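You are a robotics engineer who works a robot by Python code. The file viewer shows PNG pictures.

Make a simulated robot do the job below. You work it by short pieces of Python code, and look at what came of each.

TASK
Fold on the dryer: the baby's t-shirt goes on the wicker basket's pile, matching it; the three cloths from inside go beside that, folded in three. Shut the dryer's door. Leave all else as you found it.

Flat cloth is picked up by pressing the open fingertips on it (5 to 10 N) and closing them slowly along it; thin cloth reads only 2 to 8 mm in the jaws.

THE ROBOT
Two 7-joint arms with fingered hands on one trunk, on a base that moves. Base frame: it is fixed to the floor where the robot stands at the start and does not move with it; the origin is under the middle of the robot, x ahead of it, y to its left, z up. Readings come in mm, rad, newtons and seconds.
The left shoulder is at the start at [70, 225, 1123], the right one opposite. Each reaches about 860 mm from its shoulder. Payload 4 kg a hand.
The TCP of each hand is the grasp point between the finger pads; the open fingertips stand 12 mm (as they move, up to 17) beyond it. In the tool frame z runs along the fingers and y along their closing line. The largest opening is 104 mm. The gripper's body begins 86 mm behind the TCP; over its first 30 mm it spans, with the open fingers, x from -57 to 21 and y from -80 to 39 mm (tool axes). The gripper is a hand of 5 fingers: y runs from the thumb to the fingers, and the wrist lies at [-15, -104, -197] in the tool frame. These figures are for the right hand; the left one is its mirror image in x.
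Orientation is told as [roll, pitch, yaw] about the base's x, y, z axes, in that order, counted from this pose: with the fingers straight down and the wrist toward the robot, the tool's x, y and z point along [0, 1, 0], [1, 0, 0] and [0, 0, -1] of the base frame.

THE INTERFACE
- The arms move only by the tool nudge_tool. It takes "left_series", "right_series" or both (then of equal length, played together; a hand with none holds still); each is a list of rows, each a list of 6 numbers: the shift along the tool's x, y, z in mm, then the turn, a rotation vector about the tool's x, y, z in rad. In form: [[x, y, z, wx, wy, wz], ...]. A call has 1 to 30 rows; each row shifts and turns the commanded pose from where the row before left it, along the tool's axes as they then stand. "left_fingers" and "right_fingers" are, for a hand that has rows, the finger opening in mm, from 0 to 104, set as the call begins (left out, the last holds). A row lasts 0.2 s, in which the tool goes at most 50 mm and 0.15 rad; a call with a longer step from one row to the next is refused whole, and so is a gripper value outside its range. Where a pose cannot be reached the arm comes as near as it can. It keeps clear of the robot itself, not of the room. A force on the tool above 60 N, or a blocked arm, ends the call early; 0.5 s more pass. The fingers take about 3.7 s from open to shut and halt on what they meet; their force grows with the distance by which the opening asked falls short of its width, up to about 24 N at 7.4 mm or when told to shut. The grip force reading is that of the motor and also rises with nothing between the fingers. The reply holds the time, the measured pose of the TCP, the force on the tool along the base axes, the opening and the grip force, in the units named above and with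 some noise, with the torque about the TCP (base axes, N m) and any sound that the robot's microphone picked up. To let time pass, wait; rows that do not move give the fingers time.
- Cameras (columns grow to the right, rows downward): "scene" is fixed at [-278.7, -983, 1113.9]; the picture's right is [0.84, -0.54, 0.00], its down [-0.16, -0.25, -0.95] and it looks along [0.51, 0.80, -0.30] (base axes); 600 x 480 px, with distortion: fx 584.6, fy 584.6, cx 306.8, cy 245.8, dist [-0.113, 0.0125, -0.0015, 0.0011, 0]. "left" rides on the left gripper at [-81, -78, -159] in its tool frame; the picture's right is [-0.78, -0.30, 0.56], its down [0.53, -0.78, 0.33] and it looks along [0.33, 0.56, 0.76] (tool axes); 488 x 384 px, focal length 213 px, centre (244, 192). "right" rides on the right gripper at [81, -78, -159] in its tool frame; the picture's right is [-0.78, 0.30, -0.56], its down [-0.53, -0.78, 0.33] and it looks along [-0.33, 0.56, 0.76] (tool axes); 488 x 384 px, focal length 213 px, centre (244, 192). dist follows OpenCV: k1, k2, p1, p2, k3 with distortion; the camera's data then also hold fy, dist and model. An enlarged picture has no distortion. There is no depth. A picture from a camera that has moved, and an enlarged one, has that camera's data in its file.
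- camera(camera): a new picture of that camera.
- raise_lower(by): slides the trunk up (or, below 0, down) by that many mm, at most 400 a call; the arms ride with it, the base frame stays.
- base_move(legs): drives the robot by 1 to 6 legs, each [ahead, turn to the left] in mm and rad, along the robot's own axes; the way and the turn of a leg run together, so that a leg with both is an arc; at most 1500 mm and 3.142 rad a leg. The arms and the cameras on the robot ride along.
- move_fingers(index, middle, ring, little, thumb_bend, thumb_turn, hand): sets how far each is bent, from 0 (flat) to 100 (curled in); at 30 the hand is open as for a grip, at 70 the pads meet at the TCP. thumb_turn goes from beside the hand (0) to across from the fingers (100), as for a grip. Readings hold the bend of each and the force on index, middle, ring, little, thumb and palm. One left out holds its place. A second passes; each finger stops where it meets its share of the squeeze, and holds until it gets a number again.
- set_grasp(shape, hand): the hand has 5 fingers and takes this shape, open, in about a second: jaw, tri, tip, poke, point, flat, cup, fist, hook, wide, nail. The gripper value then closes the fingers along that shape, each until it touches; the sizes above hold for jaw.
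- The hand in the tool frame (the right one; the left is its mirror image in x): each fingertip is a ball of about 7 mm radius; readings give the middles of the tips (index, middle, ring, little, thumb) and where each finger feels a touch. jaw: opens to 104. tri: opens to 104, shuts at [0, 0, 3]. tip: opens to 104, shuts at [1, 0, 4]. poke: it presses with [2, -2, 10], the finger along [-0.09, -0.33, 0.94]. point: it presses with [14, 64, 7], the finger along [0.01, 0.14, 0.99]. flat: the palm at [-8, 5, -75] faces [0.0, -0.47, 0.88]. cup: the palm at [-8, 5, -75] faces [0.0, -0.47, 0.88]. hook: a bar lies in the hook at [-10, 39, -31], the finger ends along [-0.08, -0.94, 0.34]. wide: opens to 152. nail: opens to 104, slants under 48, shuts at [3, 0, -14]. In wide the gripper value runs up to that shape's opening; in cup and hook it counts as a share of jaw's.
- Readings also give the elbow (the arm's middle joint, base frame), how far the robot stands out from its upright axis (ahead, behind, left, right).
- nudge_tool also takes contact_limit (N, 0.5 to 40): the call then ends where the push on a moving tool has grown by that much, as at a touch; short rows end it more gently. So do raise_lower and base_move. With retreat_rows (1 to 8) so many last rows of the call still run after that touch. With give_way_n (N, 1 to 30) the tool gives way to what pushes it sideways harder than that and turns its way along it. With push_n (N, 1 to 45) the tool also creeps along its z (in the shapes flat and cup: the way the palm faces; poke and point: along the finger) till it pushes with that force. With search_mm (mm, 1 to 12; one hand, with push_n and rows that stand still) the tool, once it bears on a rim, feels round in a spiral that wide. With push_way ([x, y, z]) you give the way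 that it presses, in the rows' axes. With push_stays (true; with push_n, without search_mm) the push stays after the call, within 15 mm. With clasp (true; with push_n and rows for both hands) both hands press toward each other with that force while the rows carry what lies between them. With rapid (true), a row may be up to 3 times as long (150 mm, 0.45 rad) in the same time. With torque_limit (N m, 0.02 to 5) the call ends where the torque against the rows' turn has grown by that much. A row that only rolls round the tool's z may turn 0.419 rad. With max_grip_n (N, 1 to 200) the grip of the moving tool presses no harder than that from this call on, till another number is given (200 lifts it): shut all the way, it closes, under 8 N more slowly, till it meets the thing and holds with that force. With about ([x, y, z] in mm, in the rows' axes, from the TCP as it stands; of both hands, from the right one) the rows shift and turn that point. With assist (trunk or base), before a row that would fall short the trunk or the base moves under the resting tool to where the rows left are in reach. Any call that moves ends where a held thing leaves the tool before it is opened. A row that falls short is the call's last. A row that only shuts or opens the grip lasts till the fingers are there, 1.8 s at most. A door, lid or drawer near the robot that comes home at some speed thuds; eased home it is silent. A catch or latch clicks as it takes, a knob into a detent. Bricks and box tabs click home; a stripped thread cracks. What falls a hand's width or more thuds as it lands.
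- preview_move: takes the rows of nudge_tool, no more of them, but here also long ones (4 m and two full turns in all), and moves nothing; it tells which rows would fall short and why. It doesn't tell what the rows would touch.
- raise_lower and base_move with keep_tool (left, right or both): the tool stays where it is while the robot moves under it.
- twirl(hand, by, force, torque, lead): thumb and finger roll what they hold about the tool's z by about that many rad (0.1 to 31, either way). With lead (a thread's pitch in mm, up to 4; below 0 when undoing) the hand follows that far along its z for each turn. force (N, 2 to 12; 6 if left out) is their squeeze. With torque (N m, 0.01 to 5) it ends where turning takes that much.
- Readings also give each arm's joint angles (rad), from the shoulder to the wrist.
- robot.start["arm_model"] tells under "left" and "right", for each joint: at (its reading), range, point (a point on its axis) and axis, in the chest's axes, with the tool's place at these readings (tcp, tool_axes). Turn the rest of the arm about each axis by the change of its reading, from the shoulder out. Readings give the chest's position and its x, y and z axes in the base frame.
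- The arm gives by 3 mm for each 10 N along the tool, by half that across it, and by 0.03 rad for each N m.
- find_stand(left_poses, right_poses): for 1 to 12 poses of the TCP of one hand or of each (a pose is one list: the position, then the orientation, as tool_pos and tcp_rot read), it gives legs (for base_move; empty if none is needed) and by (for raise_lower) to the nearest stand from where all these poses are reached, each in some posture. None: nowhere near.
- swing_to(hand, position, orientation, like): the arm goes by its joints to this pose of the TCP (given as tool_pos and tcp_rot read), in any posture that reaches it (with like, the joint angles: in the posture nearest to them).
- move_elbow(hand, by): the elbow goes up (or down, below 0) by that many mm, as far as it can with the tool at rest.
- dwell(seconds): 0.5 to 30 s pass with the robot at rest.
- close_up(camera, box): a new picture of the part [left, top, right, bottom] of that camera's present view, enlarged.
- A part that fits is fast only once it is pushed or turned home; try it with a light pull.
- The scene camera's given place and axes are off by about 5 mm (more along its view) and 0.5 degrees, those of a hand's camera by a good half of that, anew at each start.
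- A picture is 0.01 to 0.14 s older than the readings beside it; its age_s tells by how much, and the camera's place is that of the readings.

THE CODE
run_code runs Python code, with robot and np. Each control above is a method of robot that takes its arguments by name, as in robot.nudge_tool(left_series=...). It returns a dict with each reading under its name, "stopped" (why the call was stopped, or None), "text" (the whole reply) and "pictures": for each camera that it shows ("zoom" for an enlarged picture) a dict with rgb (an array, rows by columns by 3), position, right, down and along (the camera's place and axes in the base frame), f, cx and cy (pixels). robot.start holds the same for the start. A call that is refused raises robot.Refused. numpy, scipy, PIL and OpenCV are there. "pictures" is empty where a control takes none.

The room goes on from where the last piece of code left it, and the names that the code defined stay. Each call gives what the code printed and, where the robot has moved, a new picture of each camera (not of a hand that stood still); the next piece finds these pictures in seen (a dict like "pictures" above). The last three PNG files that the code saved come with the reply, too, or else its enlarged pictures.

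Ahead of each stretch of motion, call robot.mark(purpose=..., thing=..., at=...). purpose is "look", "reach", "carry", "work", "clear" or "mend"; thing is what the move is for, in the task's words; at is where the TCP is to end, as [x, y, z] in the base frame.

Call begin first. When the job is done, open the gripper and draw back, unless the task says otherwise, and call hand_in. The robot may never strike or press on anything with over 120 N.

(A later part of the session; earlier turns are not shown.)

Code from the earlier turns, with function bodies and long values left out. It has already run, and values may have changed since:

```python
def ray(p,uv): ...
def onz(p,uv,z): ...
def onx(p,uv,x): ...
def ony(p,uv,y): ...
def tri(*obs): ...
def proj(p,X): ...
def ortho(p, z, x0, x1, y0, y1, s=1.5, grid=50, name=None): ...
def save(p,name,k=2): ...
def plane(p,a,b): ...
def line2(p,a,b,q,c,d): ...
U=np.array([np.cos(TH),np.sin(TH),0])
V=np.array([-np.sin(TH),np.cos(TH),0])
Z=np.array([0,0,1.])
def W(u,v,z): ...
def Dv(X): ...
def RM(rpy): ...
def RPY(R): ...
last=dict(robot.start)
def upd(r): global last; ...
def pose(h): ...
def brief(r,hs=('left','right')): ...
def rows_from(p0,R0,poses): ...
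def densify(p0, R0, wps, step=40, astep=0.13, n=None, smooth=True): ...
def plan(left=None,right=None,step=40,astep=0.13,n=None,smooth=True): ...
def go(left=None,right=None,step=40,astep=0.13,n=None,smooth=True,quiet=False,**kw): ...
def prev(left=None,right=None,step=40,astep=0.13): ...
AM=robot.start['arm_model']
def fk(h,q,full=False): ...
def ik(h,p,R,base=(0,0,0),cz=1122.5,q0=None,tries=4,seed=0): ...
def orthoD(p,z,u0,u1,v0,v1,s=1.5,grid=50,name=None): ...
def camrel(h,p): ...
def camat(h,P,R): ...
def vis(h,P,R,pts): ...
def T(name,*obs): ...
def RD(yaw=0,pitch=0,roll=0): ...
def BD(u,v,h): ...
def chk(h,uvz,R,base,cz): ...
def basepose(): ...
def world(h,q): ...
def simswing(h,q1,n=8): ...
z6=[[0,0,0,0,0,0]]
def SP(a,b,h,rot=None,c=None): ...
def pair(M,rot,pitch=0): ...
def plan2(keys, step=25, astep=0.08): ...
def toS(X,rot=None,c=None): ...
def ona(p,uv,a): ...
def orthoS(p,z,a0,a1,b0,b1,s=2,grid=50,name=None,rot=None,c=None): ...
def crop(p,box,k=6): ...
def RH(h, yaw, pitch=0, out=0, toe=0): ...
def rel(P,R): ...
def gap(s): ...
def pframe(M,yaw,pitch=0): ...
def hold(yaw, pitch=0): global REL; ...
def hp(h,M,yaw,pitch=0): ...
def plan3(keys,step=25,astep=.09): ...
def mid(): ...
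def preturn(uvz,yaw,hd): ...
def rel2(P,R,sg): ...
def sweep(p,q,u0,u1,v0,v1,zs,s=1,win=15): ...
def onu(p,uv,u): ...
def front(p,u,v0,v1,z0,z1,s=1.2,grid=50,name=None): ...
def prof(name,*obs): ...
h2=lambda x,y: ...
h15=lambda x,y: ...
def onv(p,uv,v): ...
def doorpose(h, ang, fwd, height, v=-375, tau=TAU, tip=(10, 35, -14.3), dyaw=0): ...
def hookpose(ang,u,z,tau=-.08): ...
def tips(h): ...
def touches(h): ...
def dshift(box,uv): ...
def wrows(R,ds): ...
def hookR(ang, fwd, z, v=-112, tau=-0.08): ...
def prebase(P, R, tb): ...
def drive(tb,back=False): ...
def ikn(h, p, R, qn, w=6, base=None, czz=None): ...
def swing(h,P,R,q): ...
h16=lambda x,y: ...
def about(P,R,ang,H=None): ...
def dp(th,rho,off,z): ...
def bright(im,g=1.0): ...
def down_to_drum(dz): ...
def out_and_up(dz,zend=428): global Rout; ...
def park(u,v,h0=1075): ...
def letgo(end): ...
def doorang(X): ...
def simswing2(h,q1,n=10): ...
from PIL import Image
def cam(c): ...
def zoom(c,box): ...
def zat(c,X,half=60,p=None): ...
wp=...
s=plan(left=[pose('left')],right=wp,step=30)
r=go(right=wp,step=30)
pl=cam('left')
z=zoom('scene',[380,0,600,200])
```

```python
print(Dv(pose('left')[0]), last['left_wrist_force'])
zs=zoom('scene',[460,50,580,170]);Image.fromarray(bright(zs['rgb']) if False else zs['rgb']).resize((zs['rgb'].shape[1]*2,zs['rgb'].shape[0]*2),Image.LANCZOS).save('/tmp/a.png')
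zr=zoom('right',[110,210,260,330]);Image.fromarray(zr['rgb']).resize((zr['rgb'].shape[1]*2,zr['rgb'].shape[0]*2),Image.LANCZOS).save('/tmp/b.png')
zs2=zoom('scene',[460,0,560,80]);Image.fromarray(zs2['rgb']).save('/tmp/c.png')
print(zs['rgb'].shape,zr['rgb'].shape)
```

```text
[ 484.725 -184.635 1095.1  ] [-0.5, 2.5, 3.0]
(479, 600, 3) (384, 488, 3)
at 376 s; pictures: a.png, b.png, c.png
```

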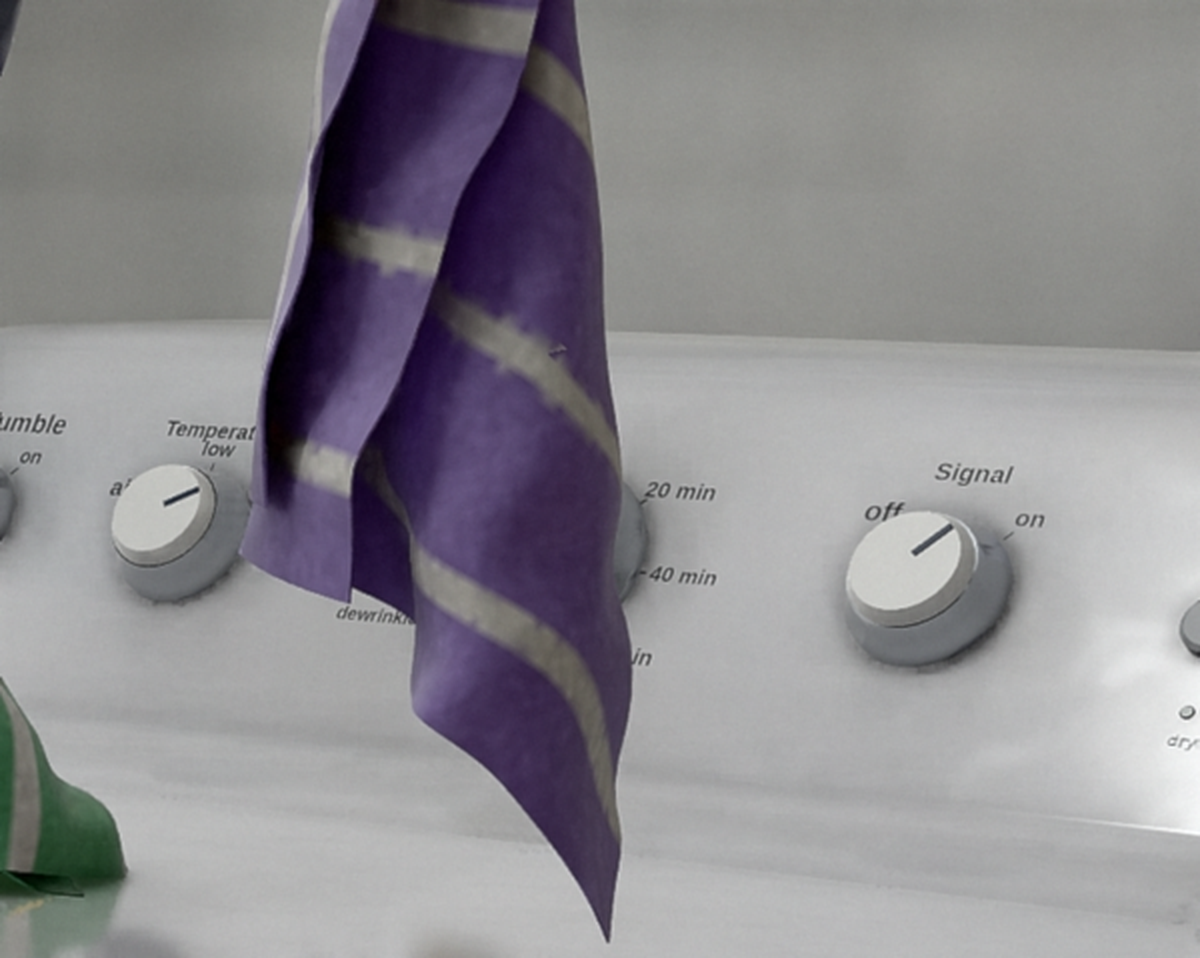

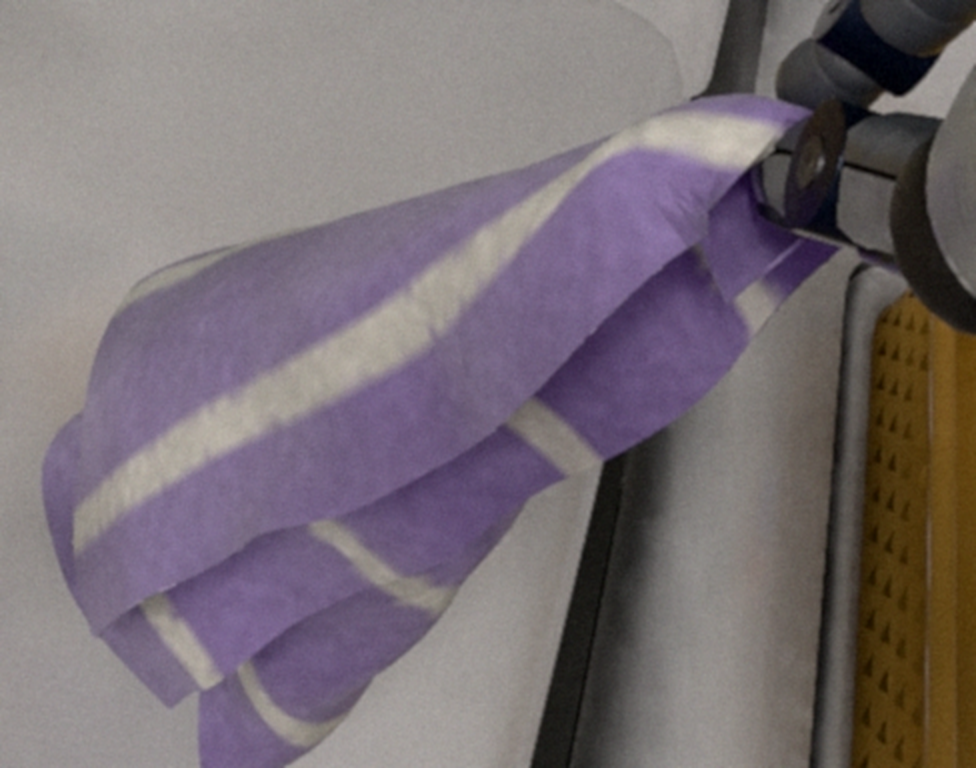

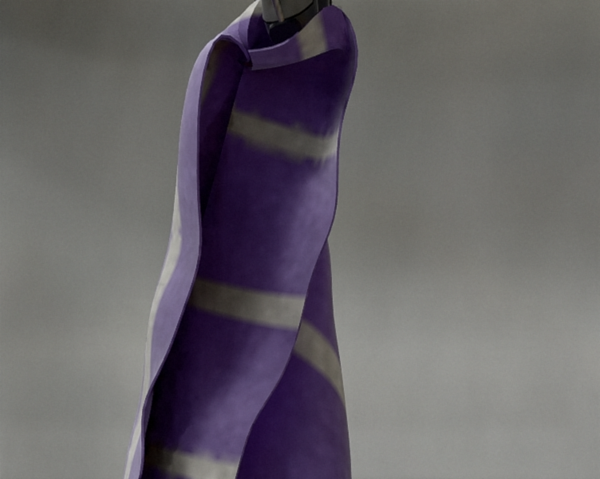

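```python
A=T('A',(zs,(241/2,553/2)),(zr,(95/2,633/2)))
B=T('B',(zs,(350/2,602/2)),(zr,(170/2,708/2)))
T('B stripe4 low',(zs,(351/2,497/2)),(zr,(203/2,690/2)))
T('B stripe3 low',(zs,(437/2,277/2)),(zr,(442/2,612/2)))
T('B stripe2 low',(zs,(530/2,57/2)),(zr,(568/2,476/2)))
zl=zoom('left',[368,40,488,170]);Image.fromarray(zl['rgb']).resize((zl['rgb'].shape[1]*2,zl['rgb'].shape[0]*2),Image.LANCZOS).save('/tmp/a.png');print(zl['rgb'].shape)
print(proj(zl,A),proj(zl,B))
zr2=zoom('right',[110,260,210,340]);Image.fromarray(zr2['rgb']).resize((zr2['rgb'].shape[1]*2,zr2['rgb'].shape[0]*2),Image.LANCZOS).save('/tmp/b.png')
print(Dv(pose('right')[0]))
```

```text
A D [ 479.6 -366.9 1029.5] [7.1, 7.1]
B D [ 476.3 -392.8 1019.3] [2.9, 2.9]
B stripe4 low D [ 474.1 -392.  1042.7] [2.9, 2.9]
B stripe3 low D [ 478.6 -411.  1093.6] [8.8, 8.8]
B stripe2 low D [ 493.  -414.9 1137.5] [3.8, 3.8]
(384, 488, 3)
[[454.786 351.155]] [[575.402 324.082]]
[ 502.258 -399.643 1241.   ]
at 377 s; pictures: a.png, b.png
```

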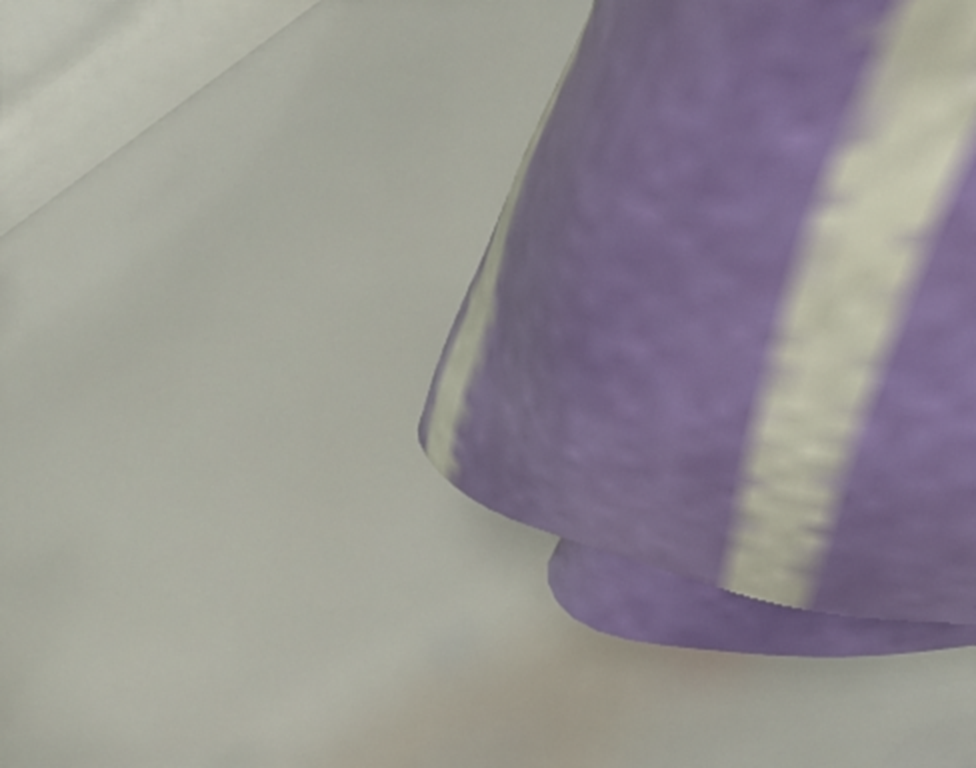

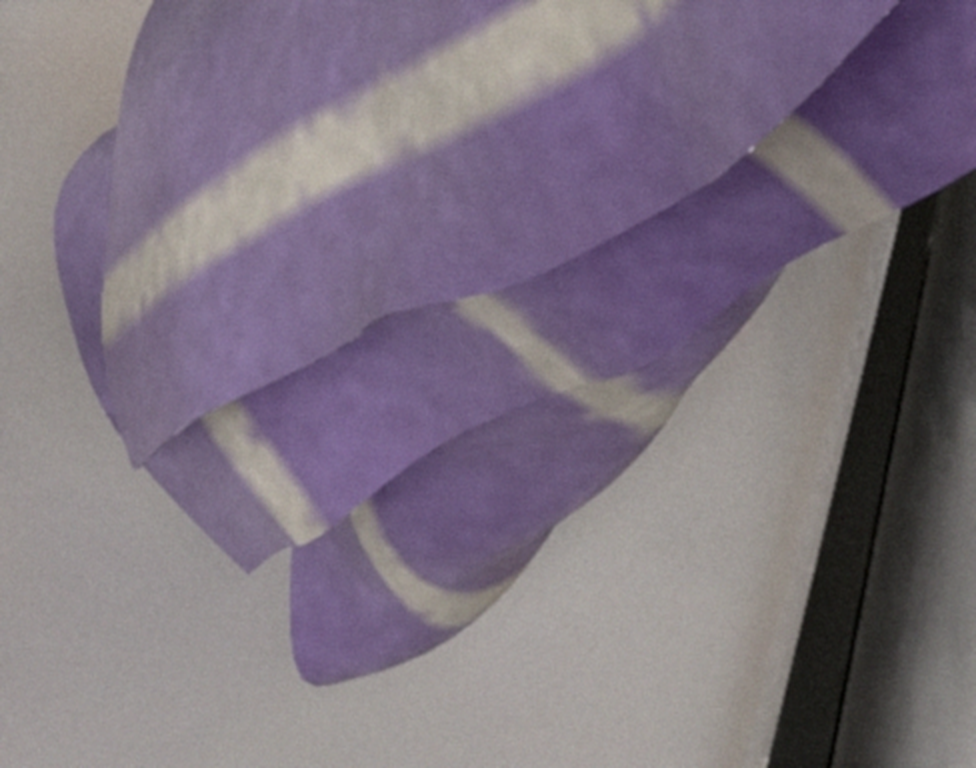

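```python
s1f=T('s1 far',(zl,(720/2,590/2)),(zr2,(103/2,277/2)))
s1n=T('s1 near',(zl,(805/2,607/2)),(zr2,(103/2,347/2)))
s2=T('s2',(zl,(458/2,482/2)),(zr,(122/2,305/2)))
A=T('A',(zs,(241/2,553/2)),(zr2,(137/2,468/2)))
B=T('B',(zs,(350/2,602/2)),(zr2,(248/2,572/2)))
T('lobe',(zs,(417/2,712/2)),(zr2,(310/2,684/2)))
for zz in (1020,1030,1040):
    print(zz,[Dv(onz(zr2,np.array(q)/2,zz)).round() [:2] for q in[(137,468),(103,347),(103,277),(145,465),(248,572)]])
print(Dv(onu(zs,(304,471),500)) if True else 0)
print(last['left_joint angles'],last['right_joint angles'])
```

```text
s1 far D [ 497.3 -354.9 1049.7] [0.4, 0.4]
s1 near D [ 488.9 -358.7 1050.8] [0.4, 0.4]
s2 D [ 540.5 -346.8 1043.7] [1.5, 1.5]
A D [ 479.8 -366.7 1029.5] [7.0, 7.0]
B D [ 477.4 -392.1 1019.2] [2.8, 2.8]
lobe D [ 473.  -412.8  996.4] [2.1, 2.1]
1020 [array([ 487., -374.]), array([ 500., -363.]), array([ 509., -359.]), array([ 488., -375.]), array([ 479., -394.])]
1030 [array([ 484., -373.]), array([ 497., -362.]), array([ 505., -357.]), array([ 485., -373.]), array([ 476., -392.])]
1040 [array([ 481., -371.]), array([ 493., -360.]), array([ 501., -356.]), array([ 481., -372.]), array([ 473., -390.])]
[ 500.    -448.081  945.122]
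[0.688, 0.318, -0.372, 2.201, 0.38, -1.965, 0.478] [2.066, 0.471, -1.597, 2.133, 1.098, -1.77, 1.773]
at 377 s; pictures: none, as the robot has not moved
```

```python
from scipy.spatial.transform import Rotation as Rot
def RZY(zv,yv):
    zv=np.array(zv,float);zv/=np.linalg.norm(zv);yv=np.array(yv,float);yv-=zv*(yv@zv);yv/=np.linalg.norm(yv)
    M=np.array([U,V,Z]).T
    return M@np.array([np.cross(yv,zv),yv,zv]).T
def RS(h,az,al):
    # fingers point along azimuth az (dryer frame), al from straight down; the index on the hand's own side
    s=1 if h=='left' else -1
    return RZY([np.cos(az)*np.sin(al),np.sin(az)*np.sin(al),-np.cos(al)],[-s*np.sin(az),s*np.cos(az),0])
print(np.array(AM['left']['range']).round(2).tolist())
b=tuple(last['robot x, y, heading']);cz=last['chest position'][2];print(b,cz)
for yaw in(-.7,-1.0,-1.25):
    q,e,m,el=ik('right',W(520,-400,1250),RH('right',yaw,-.35),b,cz,q0=last['right_joint angles'],tries=1);print('R',yaw,round(e,1),round(m,2),q.round(2),Dv(el).round())
    az=np.radians(31.5)+yaw+.05
    for al in(.8,1.1,1.4):
        q,e,m,el=ik('left',W(510,-375,1070),RS('left',az,al),b,cz,q0=last['left_joint angles'],tries=1);print('   L',round(az,2),al,round(e,1),round(m,2),q.round(2),Dv(el).round())
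```

```text
[[-1.15, 2.97], [-0.4, 2.57], [-2.57, 2.57], [0.03, 2.51], [-2.86, 2.86], [-2.01, 2.01], [-3.0, 3.0]]
(77.6, -403.7, 0.346) 1258.6
R -0.7 0.0 0.24 [ 2.43  0.07 -2.06  1.74  1.62 -1.77  2.2 ] [ 326. -592. 1503.]
   L -0.1 0.8 0.4 0.03 [ 0.44 -0.37 -0.86  1.8  -0.97 -1.98  1.92] [ 195. -288.  991.]
   L -0.1 1.1 0.0 0.12 [ 0.31 -0.28 -0.94  1.86 -1.11 -1.74  2.17] [ 156. -267.  965.]
   L -0.1 1.4 0.0 0.21 [ 0.23 -0.19 -1.    1.82 -1.29 -1.54  2.5 ] [ 130. -243.  949.]
R -1.0 0.0 0.12 [ 2.42 -0.07 -2.15  1.52  1.81 -1.88  2.3 ] [ 322. -547. 1498.]
   L -0.4 0.8 0.0 0.16 [ 0.42 -0.24 -0.84  1.99 -0.74 -1.85  1.75] [ 188. -247.  974.]
   L -0.4 1.1 0.0 0.28 [ 0.29 -0.12 -0.91  2.06 -0.84 -1.56  2.02] [ 146. -216.  950.]
   L -0.4 1.4 0.0 0.36 [ 0.17 -0.04 -0.93  2.02 -1.05 -1.26  2.36] [ 105. -195.  936.]
R -1.25 0.0 0.03 [ 2.39 -0.17 -2.25  1.32  1.97 -1.98  2.36] [ 320. -514. 1486.]
   L -0.65 0.8 0.0 0.24 [ 0.47 -0.08 -0.82  2.1  -0.43 -1.77  1.68] [ 199. -193.  972.]
   L -0.65 1.1 0.0 0.35 [ 0.31  0.03 -0.84  2.17 -0.53 -1.42  1.92] [ 147. -165.  948.]
   L -0.65 1.4 0.0 0.39 [ 0.12  0.06 -0.8   2.13 -0.74 -1.    2.18] [  87. -163.  933.]
at 377 s; pictures: none, as the robot has not moved
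```

```python
wl=[(W(455,-235,1110),RZY([.45,-.1,-.9],[.75,.65,.3])),(W(465,-318,1125),RS('left',-.4,1.1))]
wr=[(W(555,-400,1250),RH('right',-1.0,-.2))]
s=plan(wl,wr,step=30,astep=.1);print(len(s['left_series']),gap(s))
print(robot.preview_move(**s)['text'])
q,e,m,el=ik('right',*wr[-1],b,cz,q0=last['right_joint angles'],tries=1);print(round(e,1),round(m,2),q.round(2),Dv(el).round())
q,e,m,el=ik('left',*wl[-1],b,cz,q0=last['left_joint angles'],tries=1);print(round(e,1),round(m,2),q.round(2),Dv(el).round())
```

```text
16 [ 55.  55.  59.  59.  55.  52.  51.  52.  55.  60.  66.  74.  84.  94. 106. 118.]
every row is in reach
left fingertips at the last pose, as now bent (base frame): [[525.0, -199.0, 1123.0], [470.0, -221.0, 1138.0], [455.0, -220.0, 1127.0], [445.0, -219.0, 1120.0], [512.0, -256.0, 1123.0]]
right fingertips at the last pose, as now bent (base frame): [[624.0, -293.0, 1247.0], [603.0, -286.0, 1308.0], [589.0, -294.0, 1314.0], [579.0, -301.0, 1319.0], [614.0, -286.0, 1245.0]]
0.0 0.16 [ 2.34  0.01 -2.11  1.39  1.77 -1.85  2.19] [ 345. -569. 1481.]
0.0 0.16 [ 0.23 -0.13 -0.81  2.36 -0.82 -1.66  1.75] [ 131. -219.  945.]
at 377 s; pictures: scene
```

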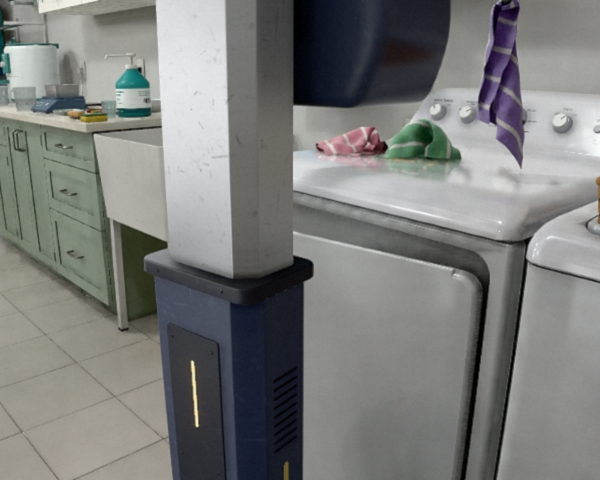

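```python
robot.mark(purpose='reach',thing='purple cloth',at=W(565,-362,1060).tolist())
r=upd(robot.nudge_tool(**s,left_fingers=24));brief(r)
print(last['left_joint angles'],last['right_joint angles'])
pl=cam('left');save(pl,'/tmp/l.png',2)
z=zoom('scene',[400,0,600,180]);Image.fromarray(z['rgb']).save('/tmp/a.png')
```

```text
t 381.1 stopped None
left [ 515.2 -226.6 1124.8] D [ 464.1 -318.4 1124.8] [-1.098  0.     1.355] F [-1.0, 1.2, 2.4] open 22.9 grip 0.1 ff [0.1, 0.0, 0.0, 0.0, 0.1, 0.0] elb [183.0, -166.0, 948.0]
right [ 618.7 -289.7 1250.4] D [ 554.1 -399.7 1250.4] [ 0.003 -0.197 -0.815] F [-1.4, -1.7, 1.1] open 0.0 grip 24.0 ff [0.0, 0.0, 0.0, 0.0, 0.0, 0.0] elb [462.0, -502.0, 1464.0]
[0.3, -0.063, -0.848, 2.363, -0.778, -1.737, 1.812] [2.269, 0.044, -2.005, 1.388, 1.684, -1.936, 2.208]
at 382 s; pictures: scene, right, left, l.png, a.png
```

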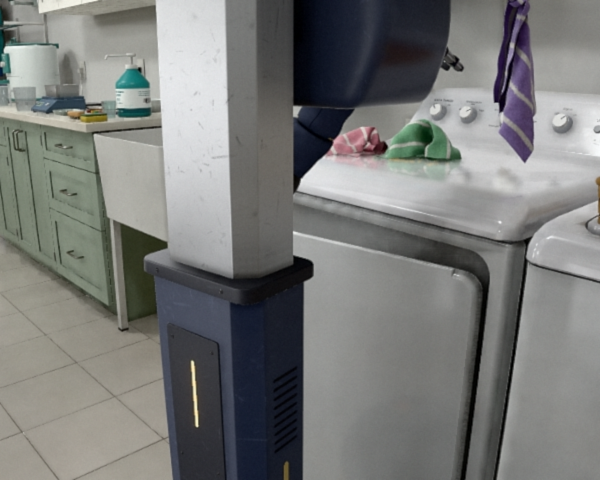

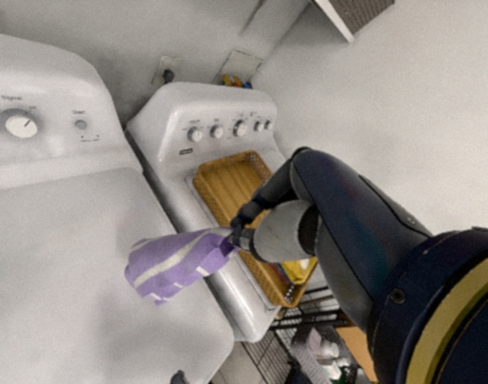

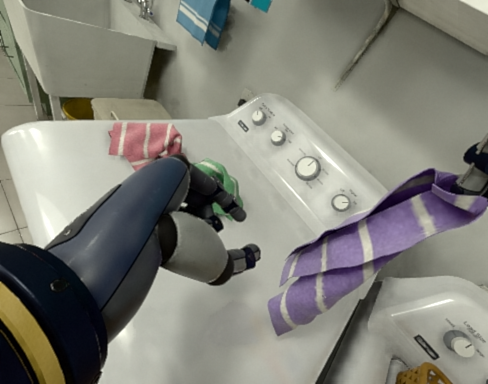

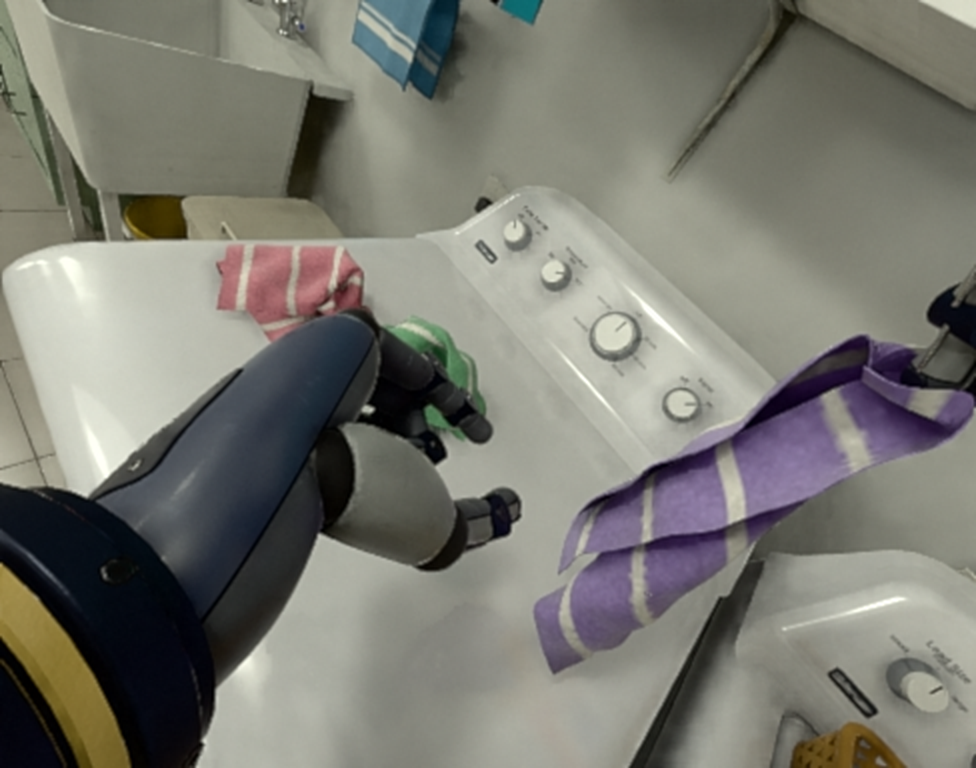

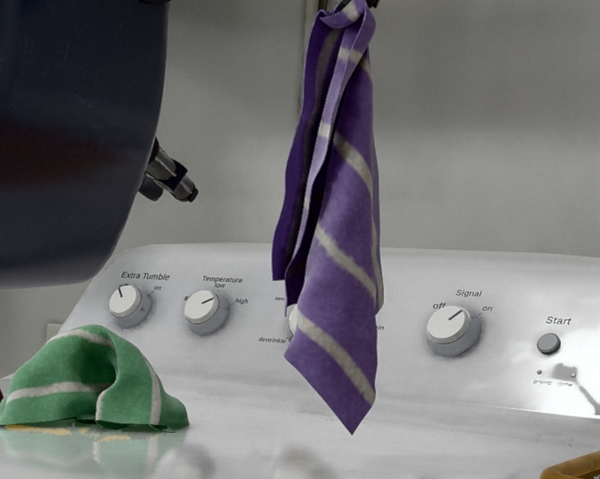

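```python
upd(robot.dwell(seconds=2.5))
def big(p,name,k=2): Image.fromarray(p['rgb']).resize((p['rgb'].shape[1]*k,p['rgb'].shape[0]*k),Image.LANCZOS).save(name)
zl=zoom('left',[250,175,450,345]);zr=zoom('right',[110,215,240,320]);zs=zoom('scene',[465,40,565,130])
big(zl,'/tmp/a.png');big(zr,'/tmp/b.png');big(zs,'/tmp/c.png')
```

```text
at 385 s; pictures: scene, a.png, b.png, c.png
```

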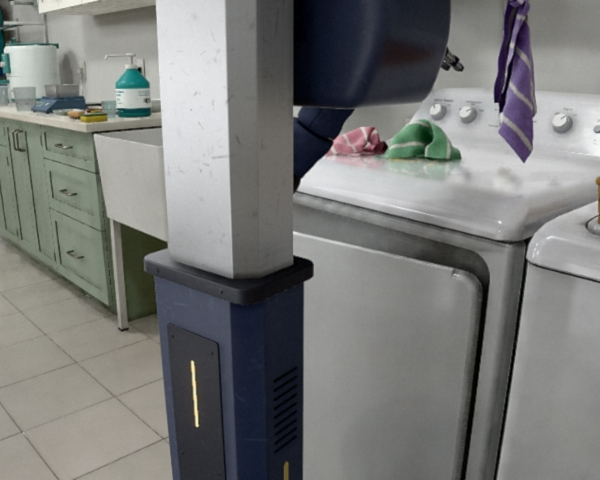

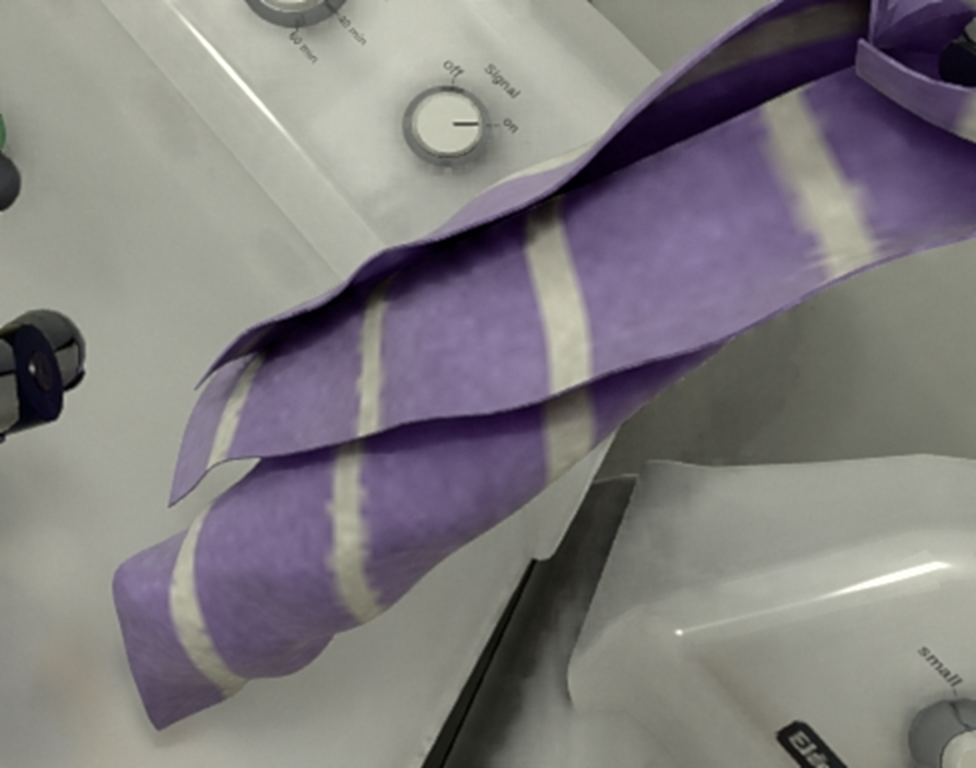

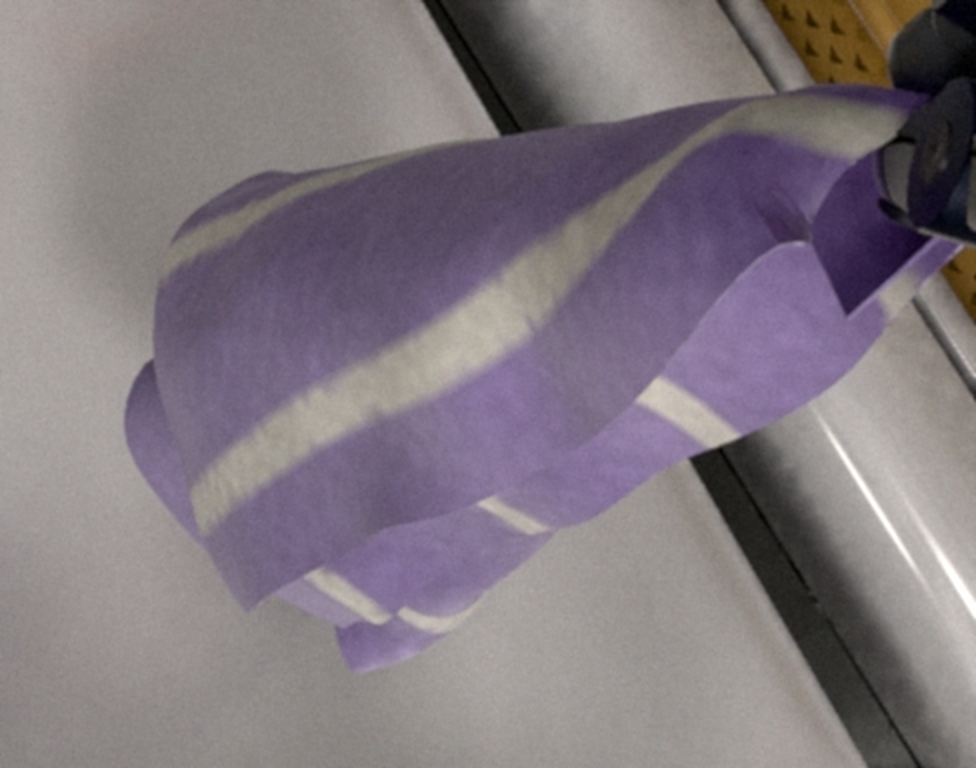

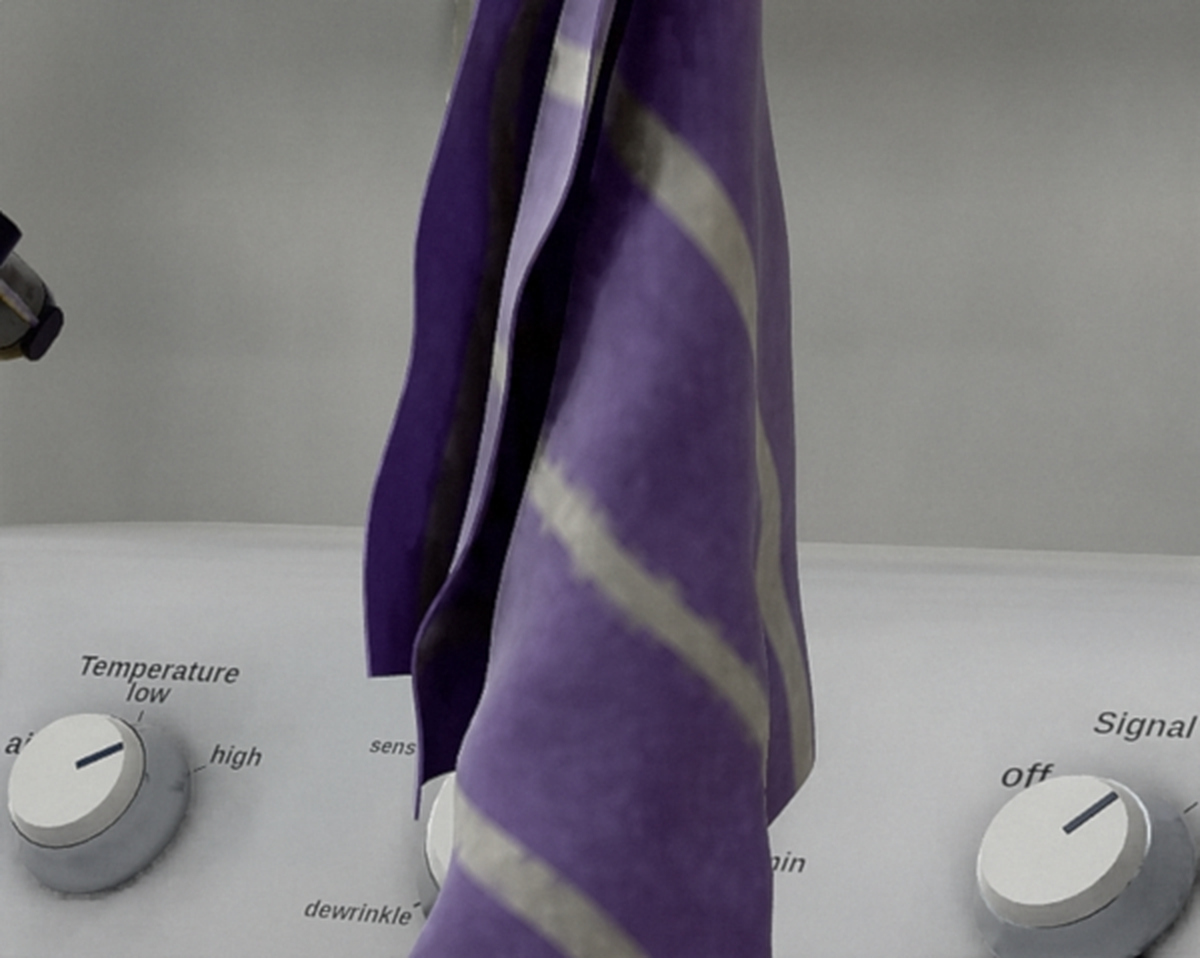

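```python
def H2(*a): return tuple(np.array(a)/2)
A=T('A lr',(zl,H2(196,389)),(zr,H2(251,608)))
T('A ls',(zl,H2(196,389)),(zs,H2(369,676)))
T('A rs',(zr,H2(251,608)),(zs,H2(369,676)))
B=T('B ls',(zl,H2(170,505)),(zs,H2(417,820)))
T('B s4 low lr',(zl,H2(208,468)),(zr,H2(378,626)))
T('B s4 up lr',(zl,H2(226,459)),(zr,H2(392,615)))
# edge of flap A: match the scene's outline with the right camera's outline
def curve_match(p,pts,q,poly):
    poly=np.array(poly,float)/2;t=np.linspace(0,len(poly)-1,200);C=np.c_[np.interp(t,range(len(poly)),poly[:,0]),np.interp(t,range(len(poly)),poly[:,1])]
    for a in pts:
        best=min(((tri((p,H2(*a)),(q,tuple(c)))) for c in C),key=lambda x:x[1][0]);print(a,Dv(best[0]).round(1),best[1])
curve_match(zs,[(369,676),(364,590),(370,500),(405,385),(416,240),(440,125)],zr,[(251,608),(305,575),(345,555),(390,526),(440,516),(480,500),(545,468),(590,437),(637,398),(690,333),(730,285),(780,243)])
print('s1');
for zz in (1050,1056): print([Dv(onz(zr,np.array(q)/2,zz)).round()[:2] for q in[(251,608),(203,538),(192,490),(158,287)]])
print(tips('left'))
```

```text
A lr D [ 548.8 -364.5 1054.4] [1.1, 1.1]
A ls D [ 545.9 -360.2 1052.8] [4.3, 4.3]
A rs D [ 546.4 -361.5 1051.9] [5.3, 5.3]
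B ls D [ 531.3 -380.4 1029.2] [4.3, 4.3]
B s4 low lr D [ 531.9 -381.2 1055.9] [0.7, 0.7]
B s4 up lr D [ 532.6 -381.8 1063. ] [0.7, 0.7]
(369, 676) [ 546.4 -361.5 1051.9] [5.3, 5.3]
(364, 590) [ 547.4 -357.7 1066.7] [4.6, 4.6]
(370, 500) [ 548.8 -354.6 1082. ] [3.0, 3.0]
(405, 385) [ 550.8 -354.7 1101.3] [0.1, 0.1]
(416, 240) [ 551.  -354.2 1126.2] [0.0, 0.0]
(440, 125) [ 550.9 -356.9 1145.6] [0.0, 0.0]
s1
[array([ 549., -367.]), array([ 565., -366.]), array([ 573., -368.]), array([ 611., -381.])]
[array([ 549., -365.]), array([ 565., -364.]), array([ 573., -367.]), array([ 610., -379.])]
[[ 475.4 -302.2 1122.7]
 [ 420.3 -304.2 1137.9]
 [ 405.9 -301.2 1127.6]
 [ 395.8 -297.4 1120.5]
 [ 458.9 -337.5 1123.2]]
at 385 s; pictures: none, as the robot has not moved
```

```python
RL=RS('left',-.3,1.1)
r=go(left=[(W(500,-345,1085),RL),(W(536,-355,1070),RL)],step=20,left_fingers=18)
print(tips('left'))
zl=zoom('left',[190,170,330,290]);zr=zoom('right',[110,235,230,330]);zs=zoom('scene',[455,60,555,140])
big(zl,'/tmp/a.png');big(zr,'/tmp/b.png');big(zs,'/tmp/c.png')
```

```text
t 386.9 stopped None
left [ 592.8 -249.6 1070. ] D [ 536.1 -355.5 1070. ] [-1.103 -0.003  1.459] F [-1.4, 0.4, 4.1] open 16.9 grip 0.0 ff [0.0, 0.0, 0.0, 0.0, 0.1, 0.0] elb [231.0, -137.0, 972.0]
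[[ 544.4 -341.  1068.5]
 [ 490.7 -346.2 1082.8]
 [ 476.2 -344.8 1072.5]
 [ 465.5 -341.9 1065.3]
 [ 533.3 -372.5 1068.6]]
at 387 s; pictures: scene, left, a.png, b.png, c.png
```

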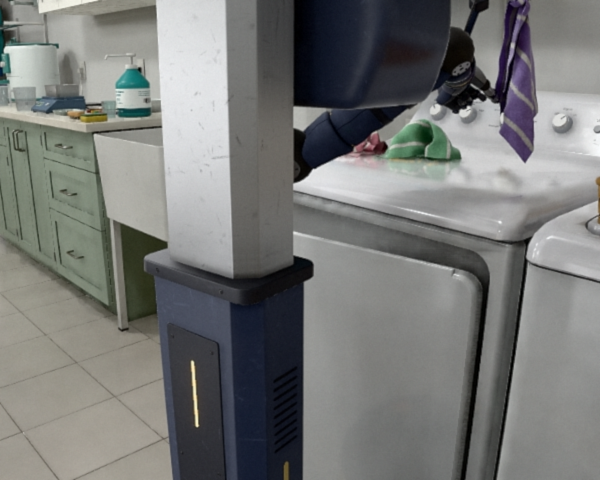

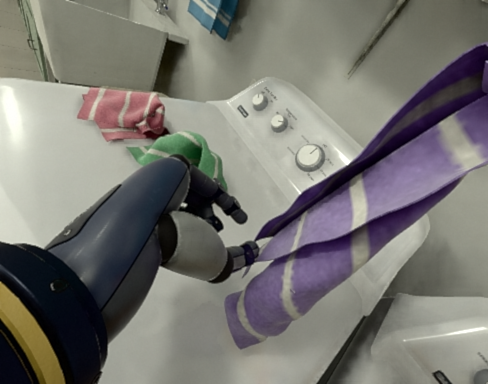

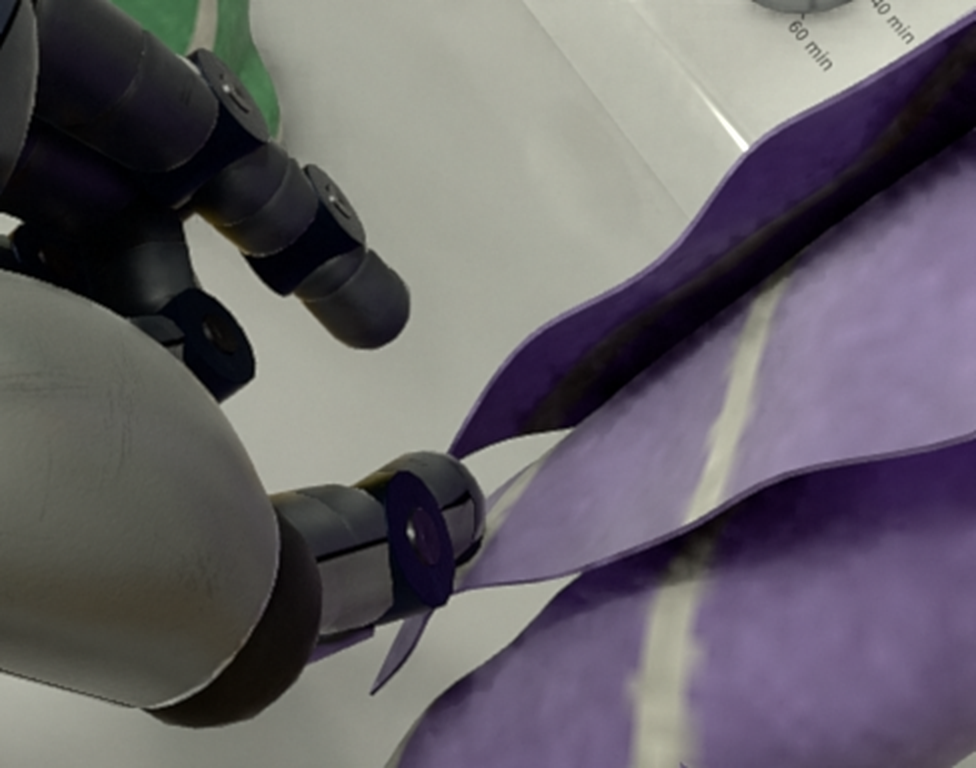

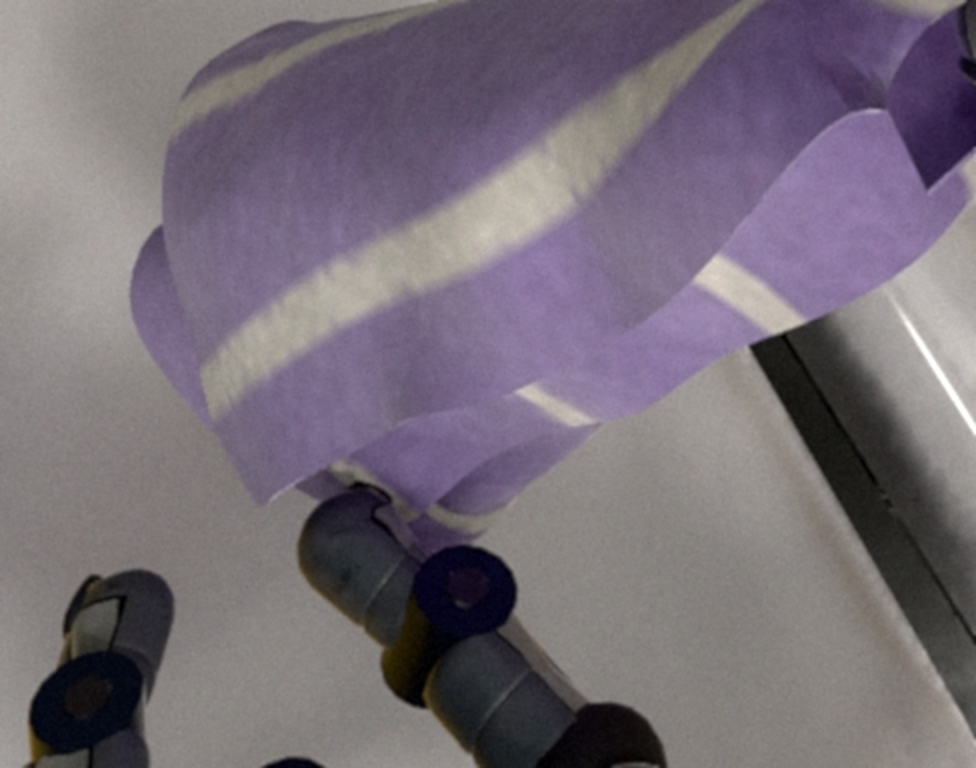

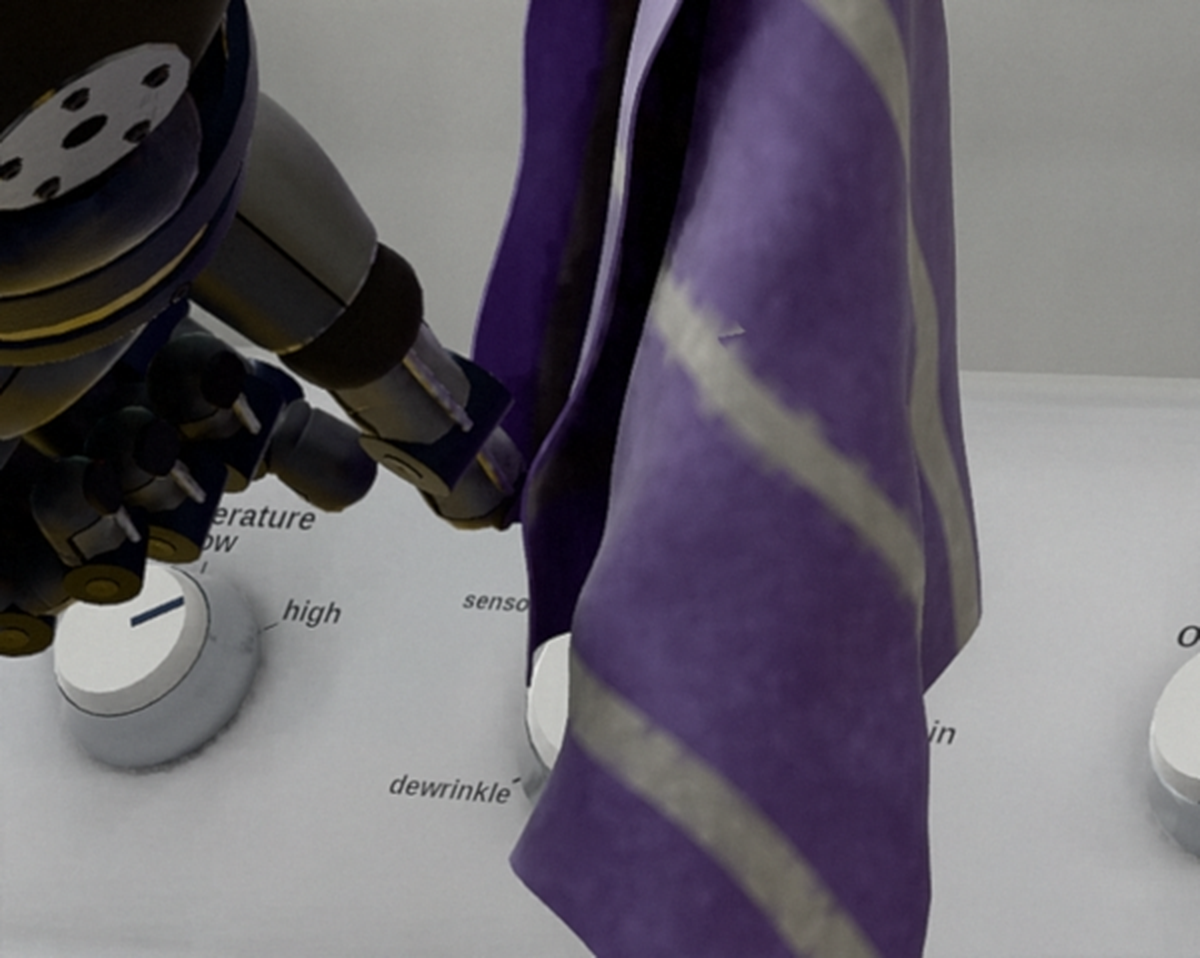

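```python
r=go(left=[(W(564,-355.5,1068),RL)],step=10)
print(tips('left'))
zl=zoom('left',[190,170,330,290]);zr=zoom('right',[110,235,230,330]);zs=zoom('scene',[455,60,555,140])
big(zl,'/tmp/a.png');big(zr,'/tmp/b.png');big(zs,'/tmp/c.png',1)
```

```text
t 387.8 stopped None
left [ 621.  -243.5 1067.6] D [ 564.9 -354.7 1067.6] [-1.098  0.003  1.459] F [-0.7, -0.5, 4.7] open 16.9 grip 0.1 ff [0.0, 0.0, 0.0, 0.0, 0.0, 0.1] elb [252.0, -125.0, 987.0]
[[ 573.2 -340.2 1066. ]
 [ 519.6 -345.4 1080.7]
 [ 505.1 -344.  1070.4]
 [ 494.4 -341.1 1063.3]
 [ 562.1 -371.7 1066.3]]
at 388 s; pictures: scene, left, a.png, b.png, c.png
```

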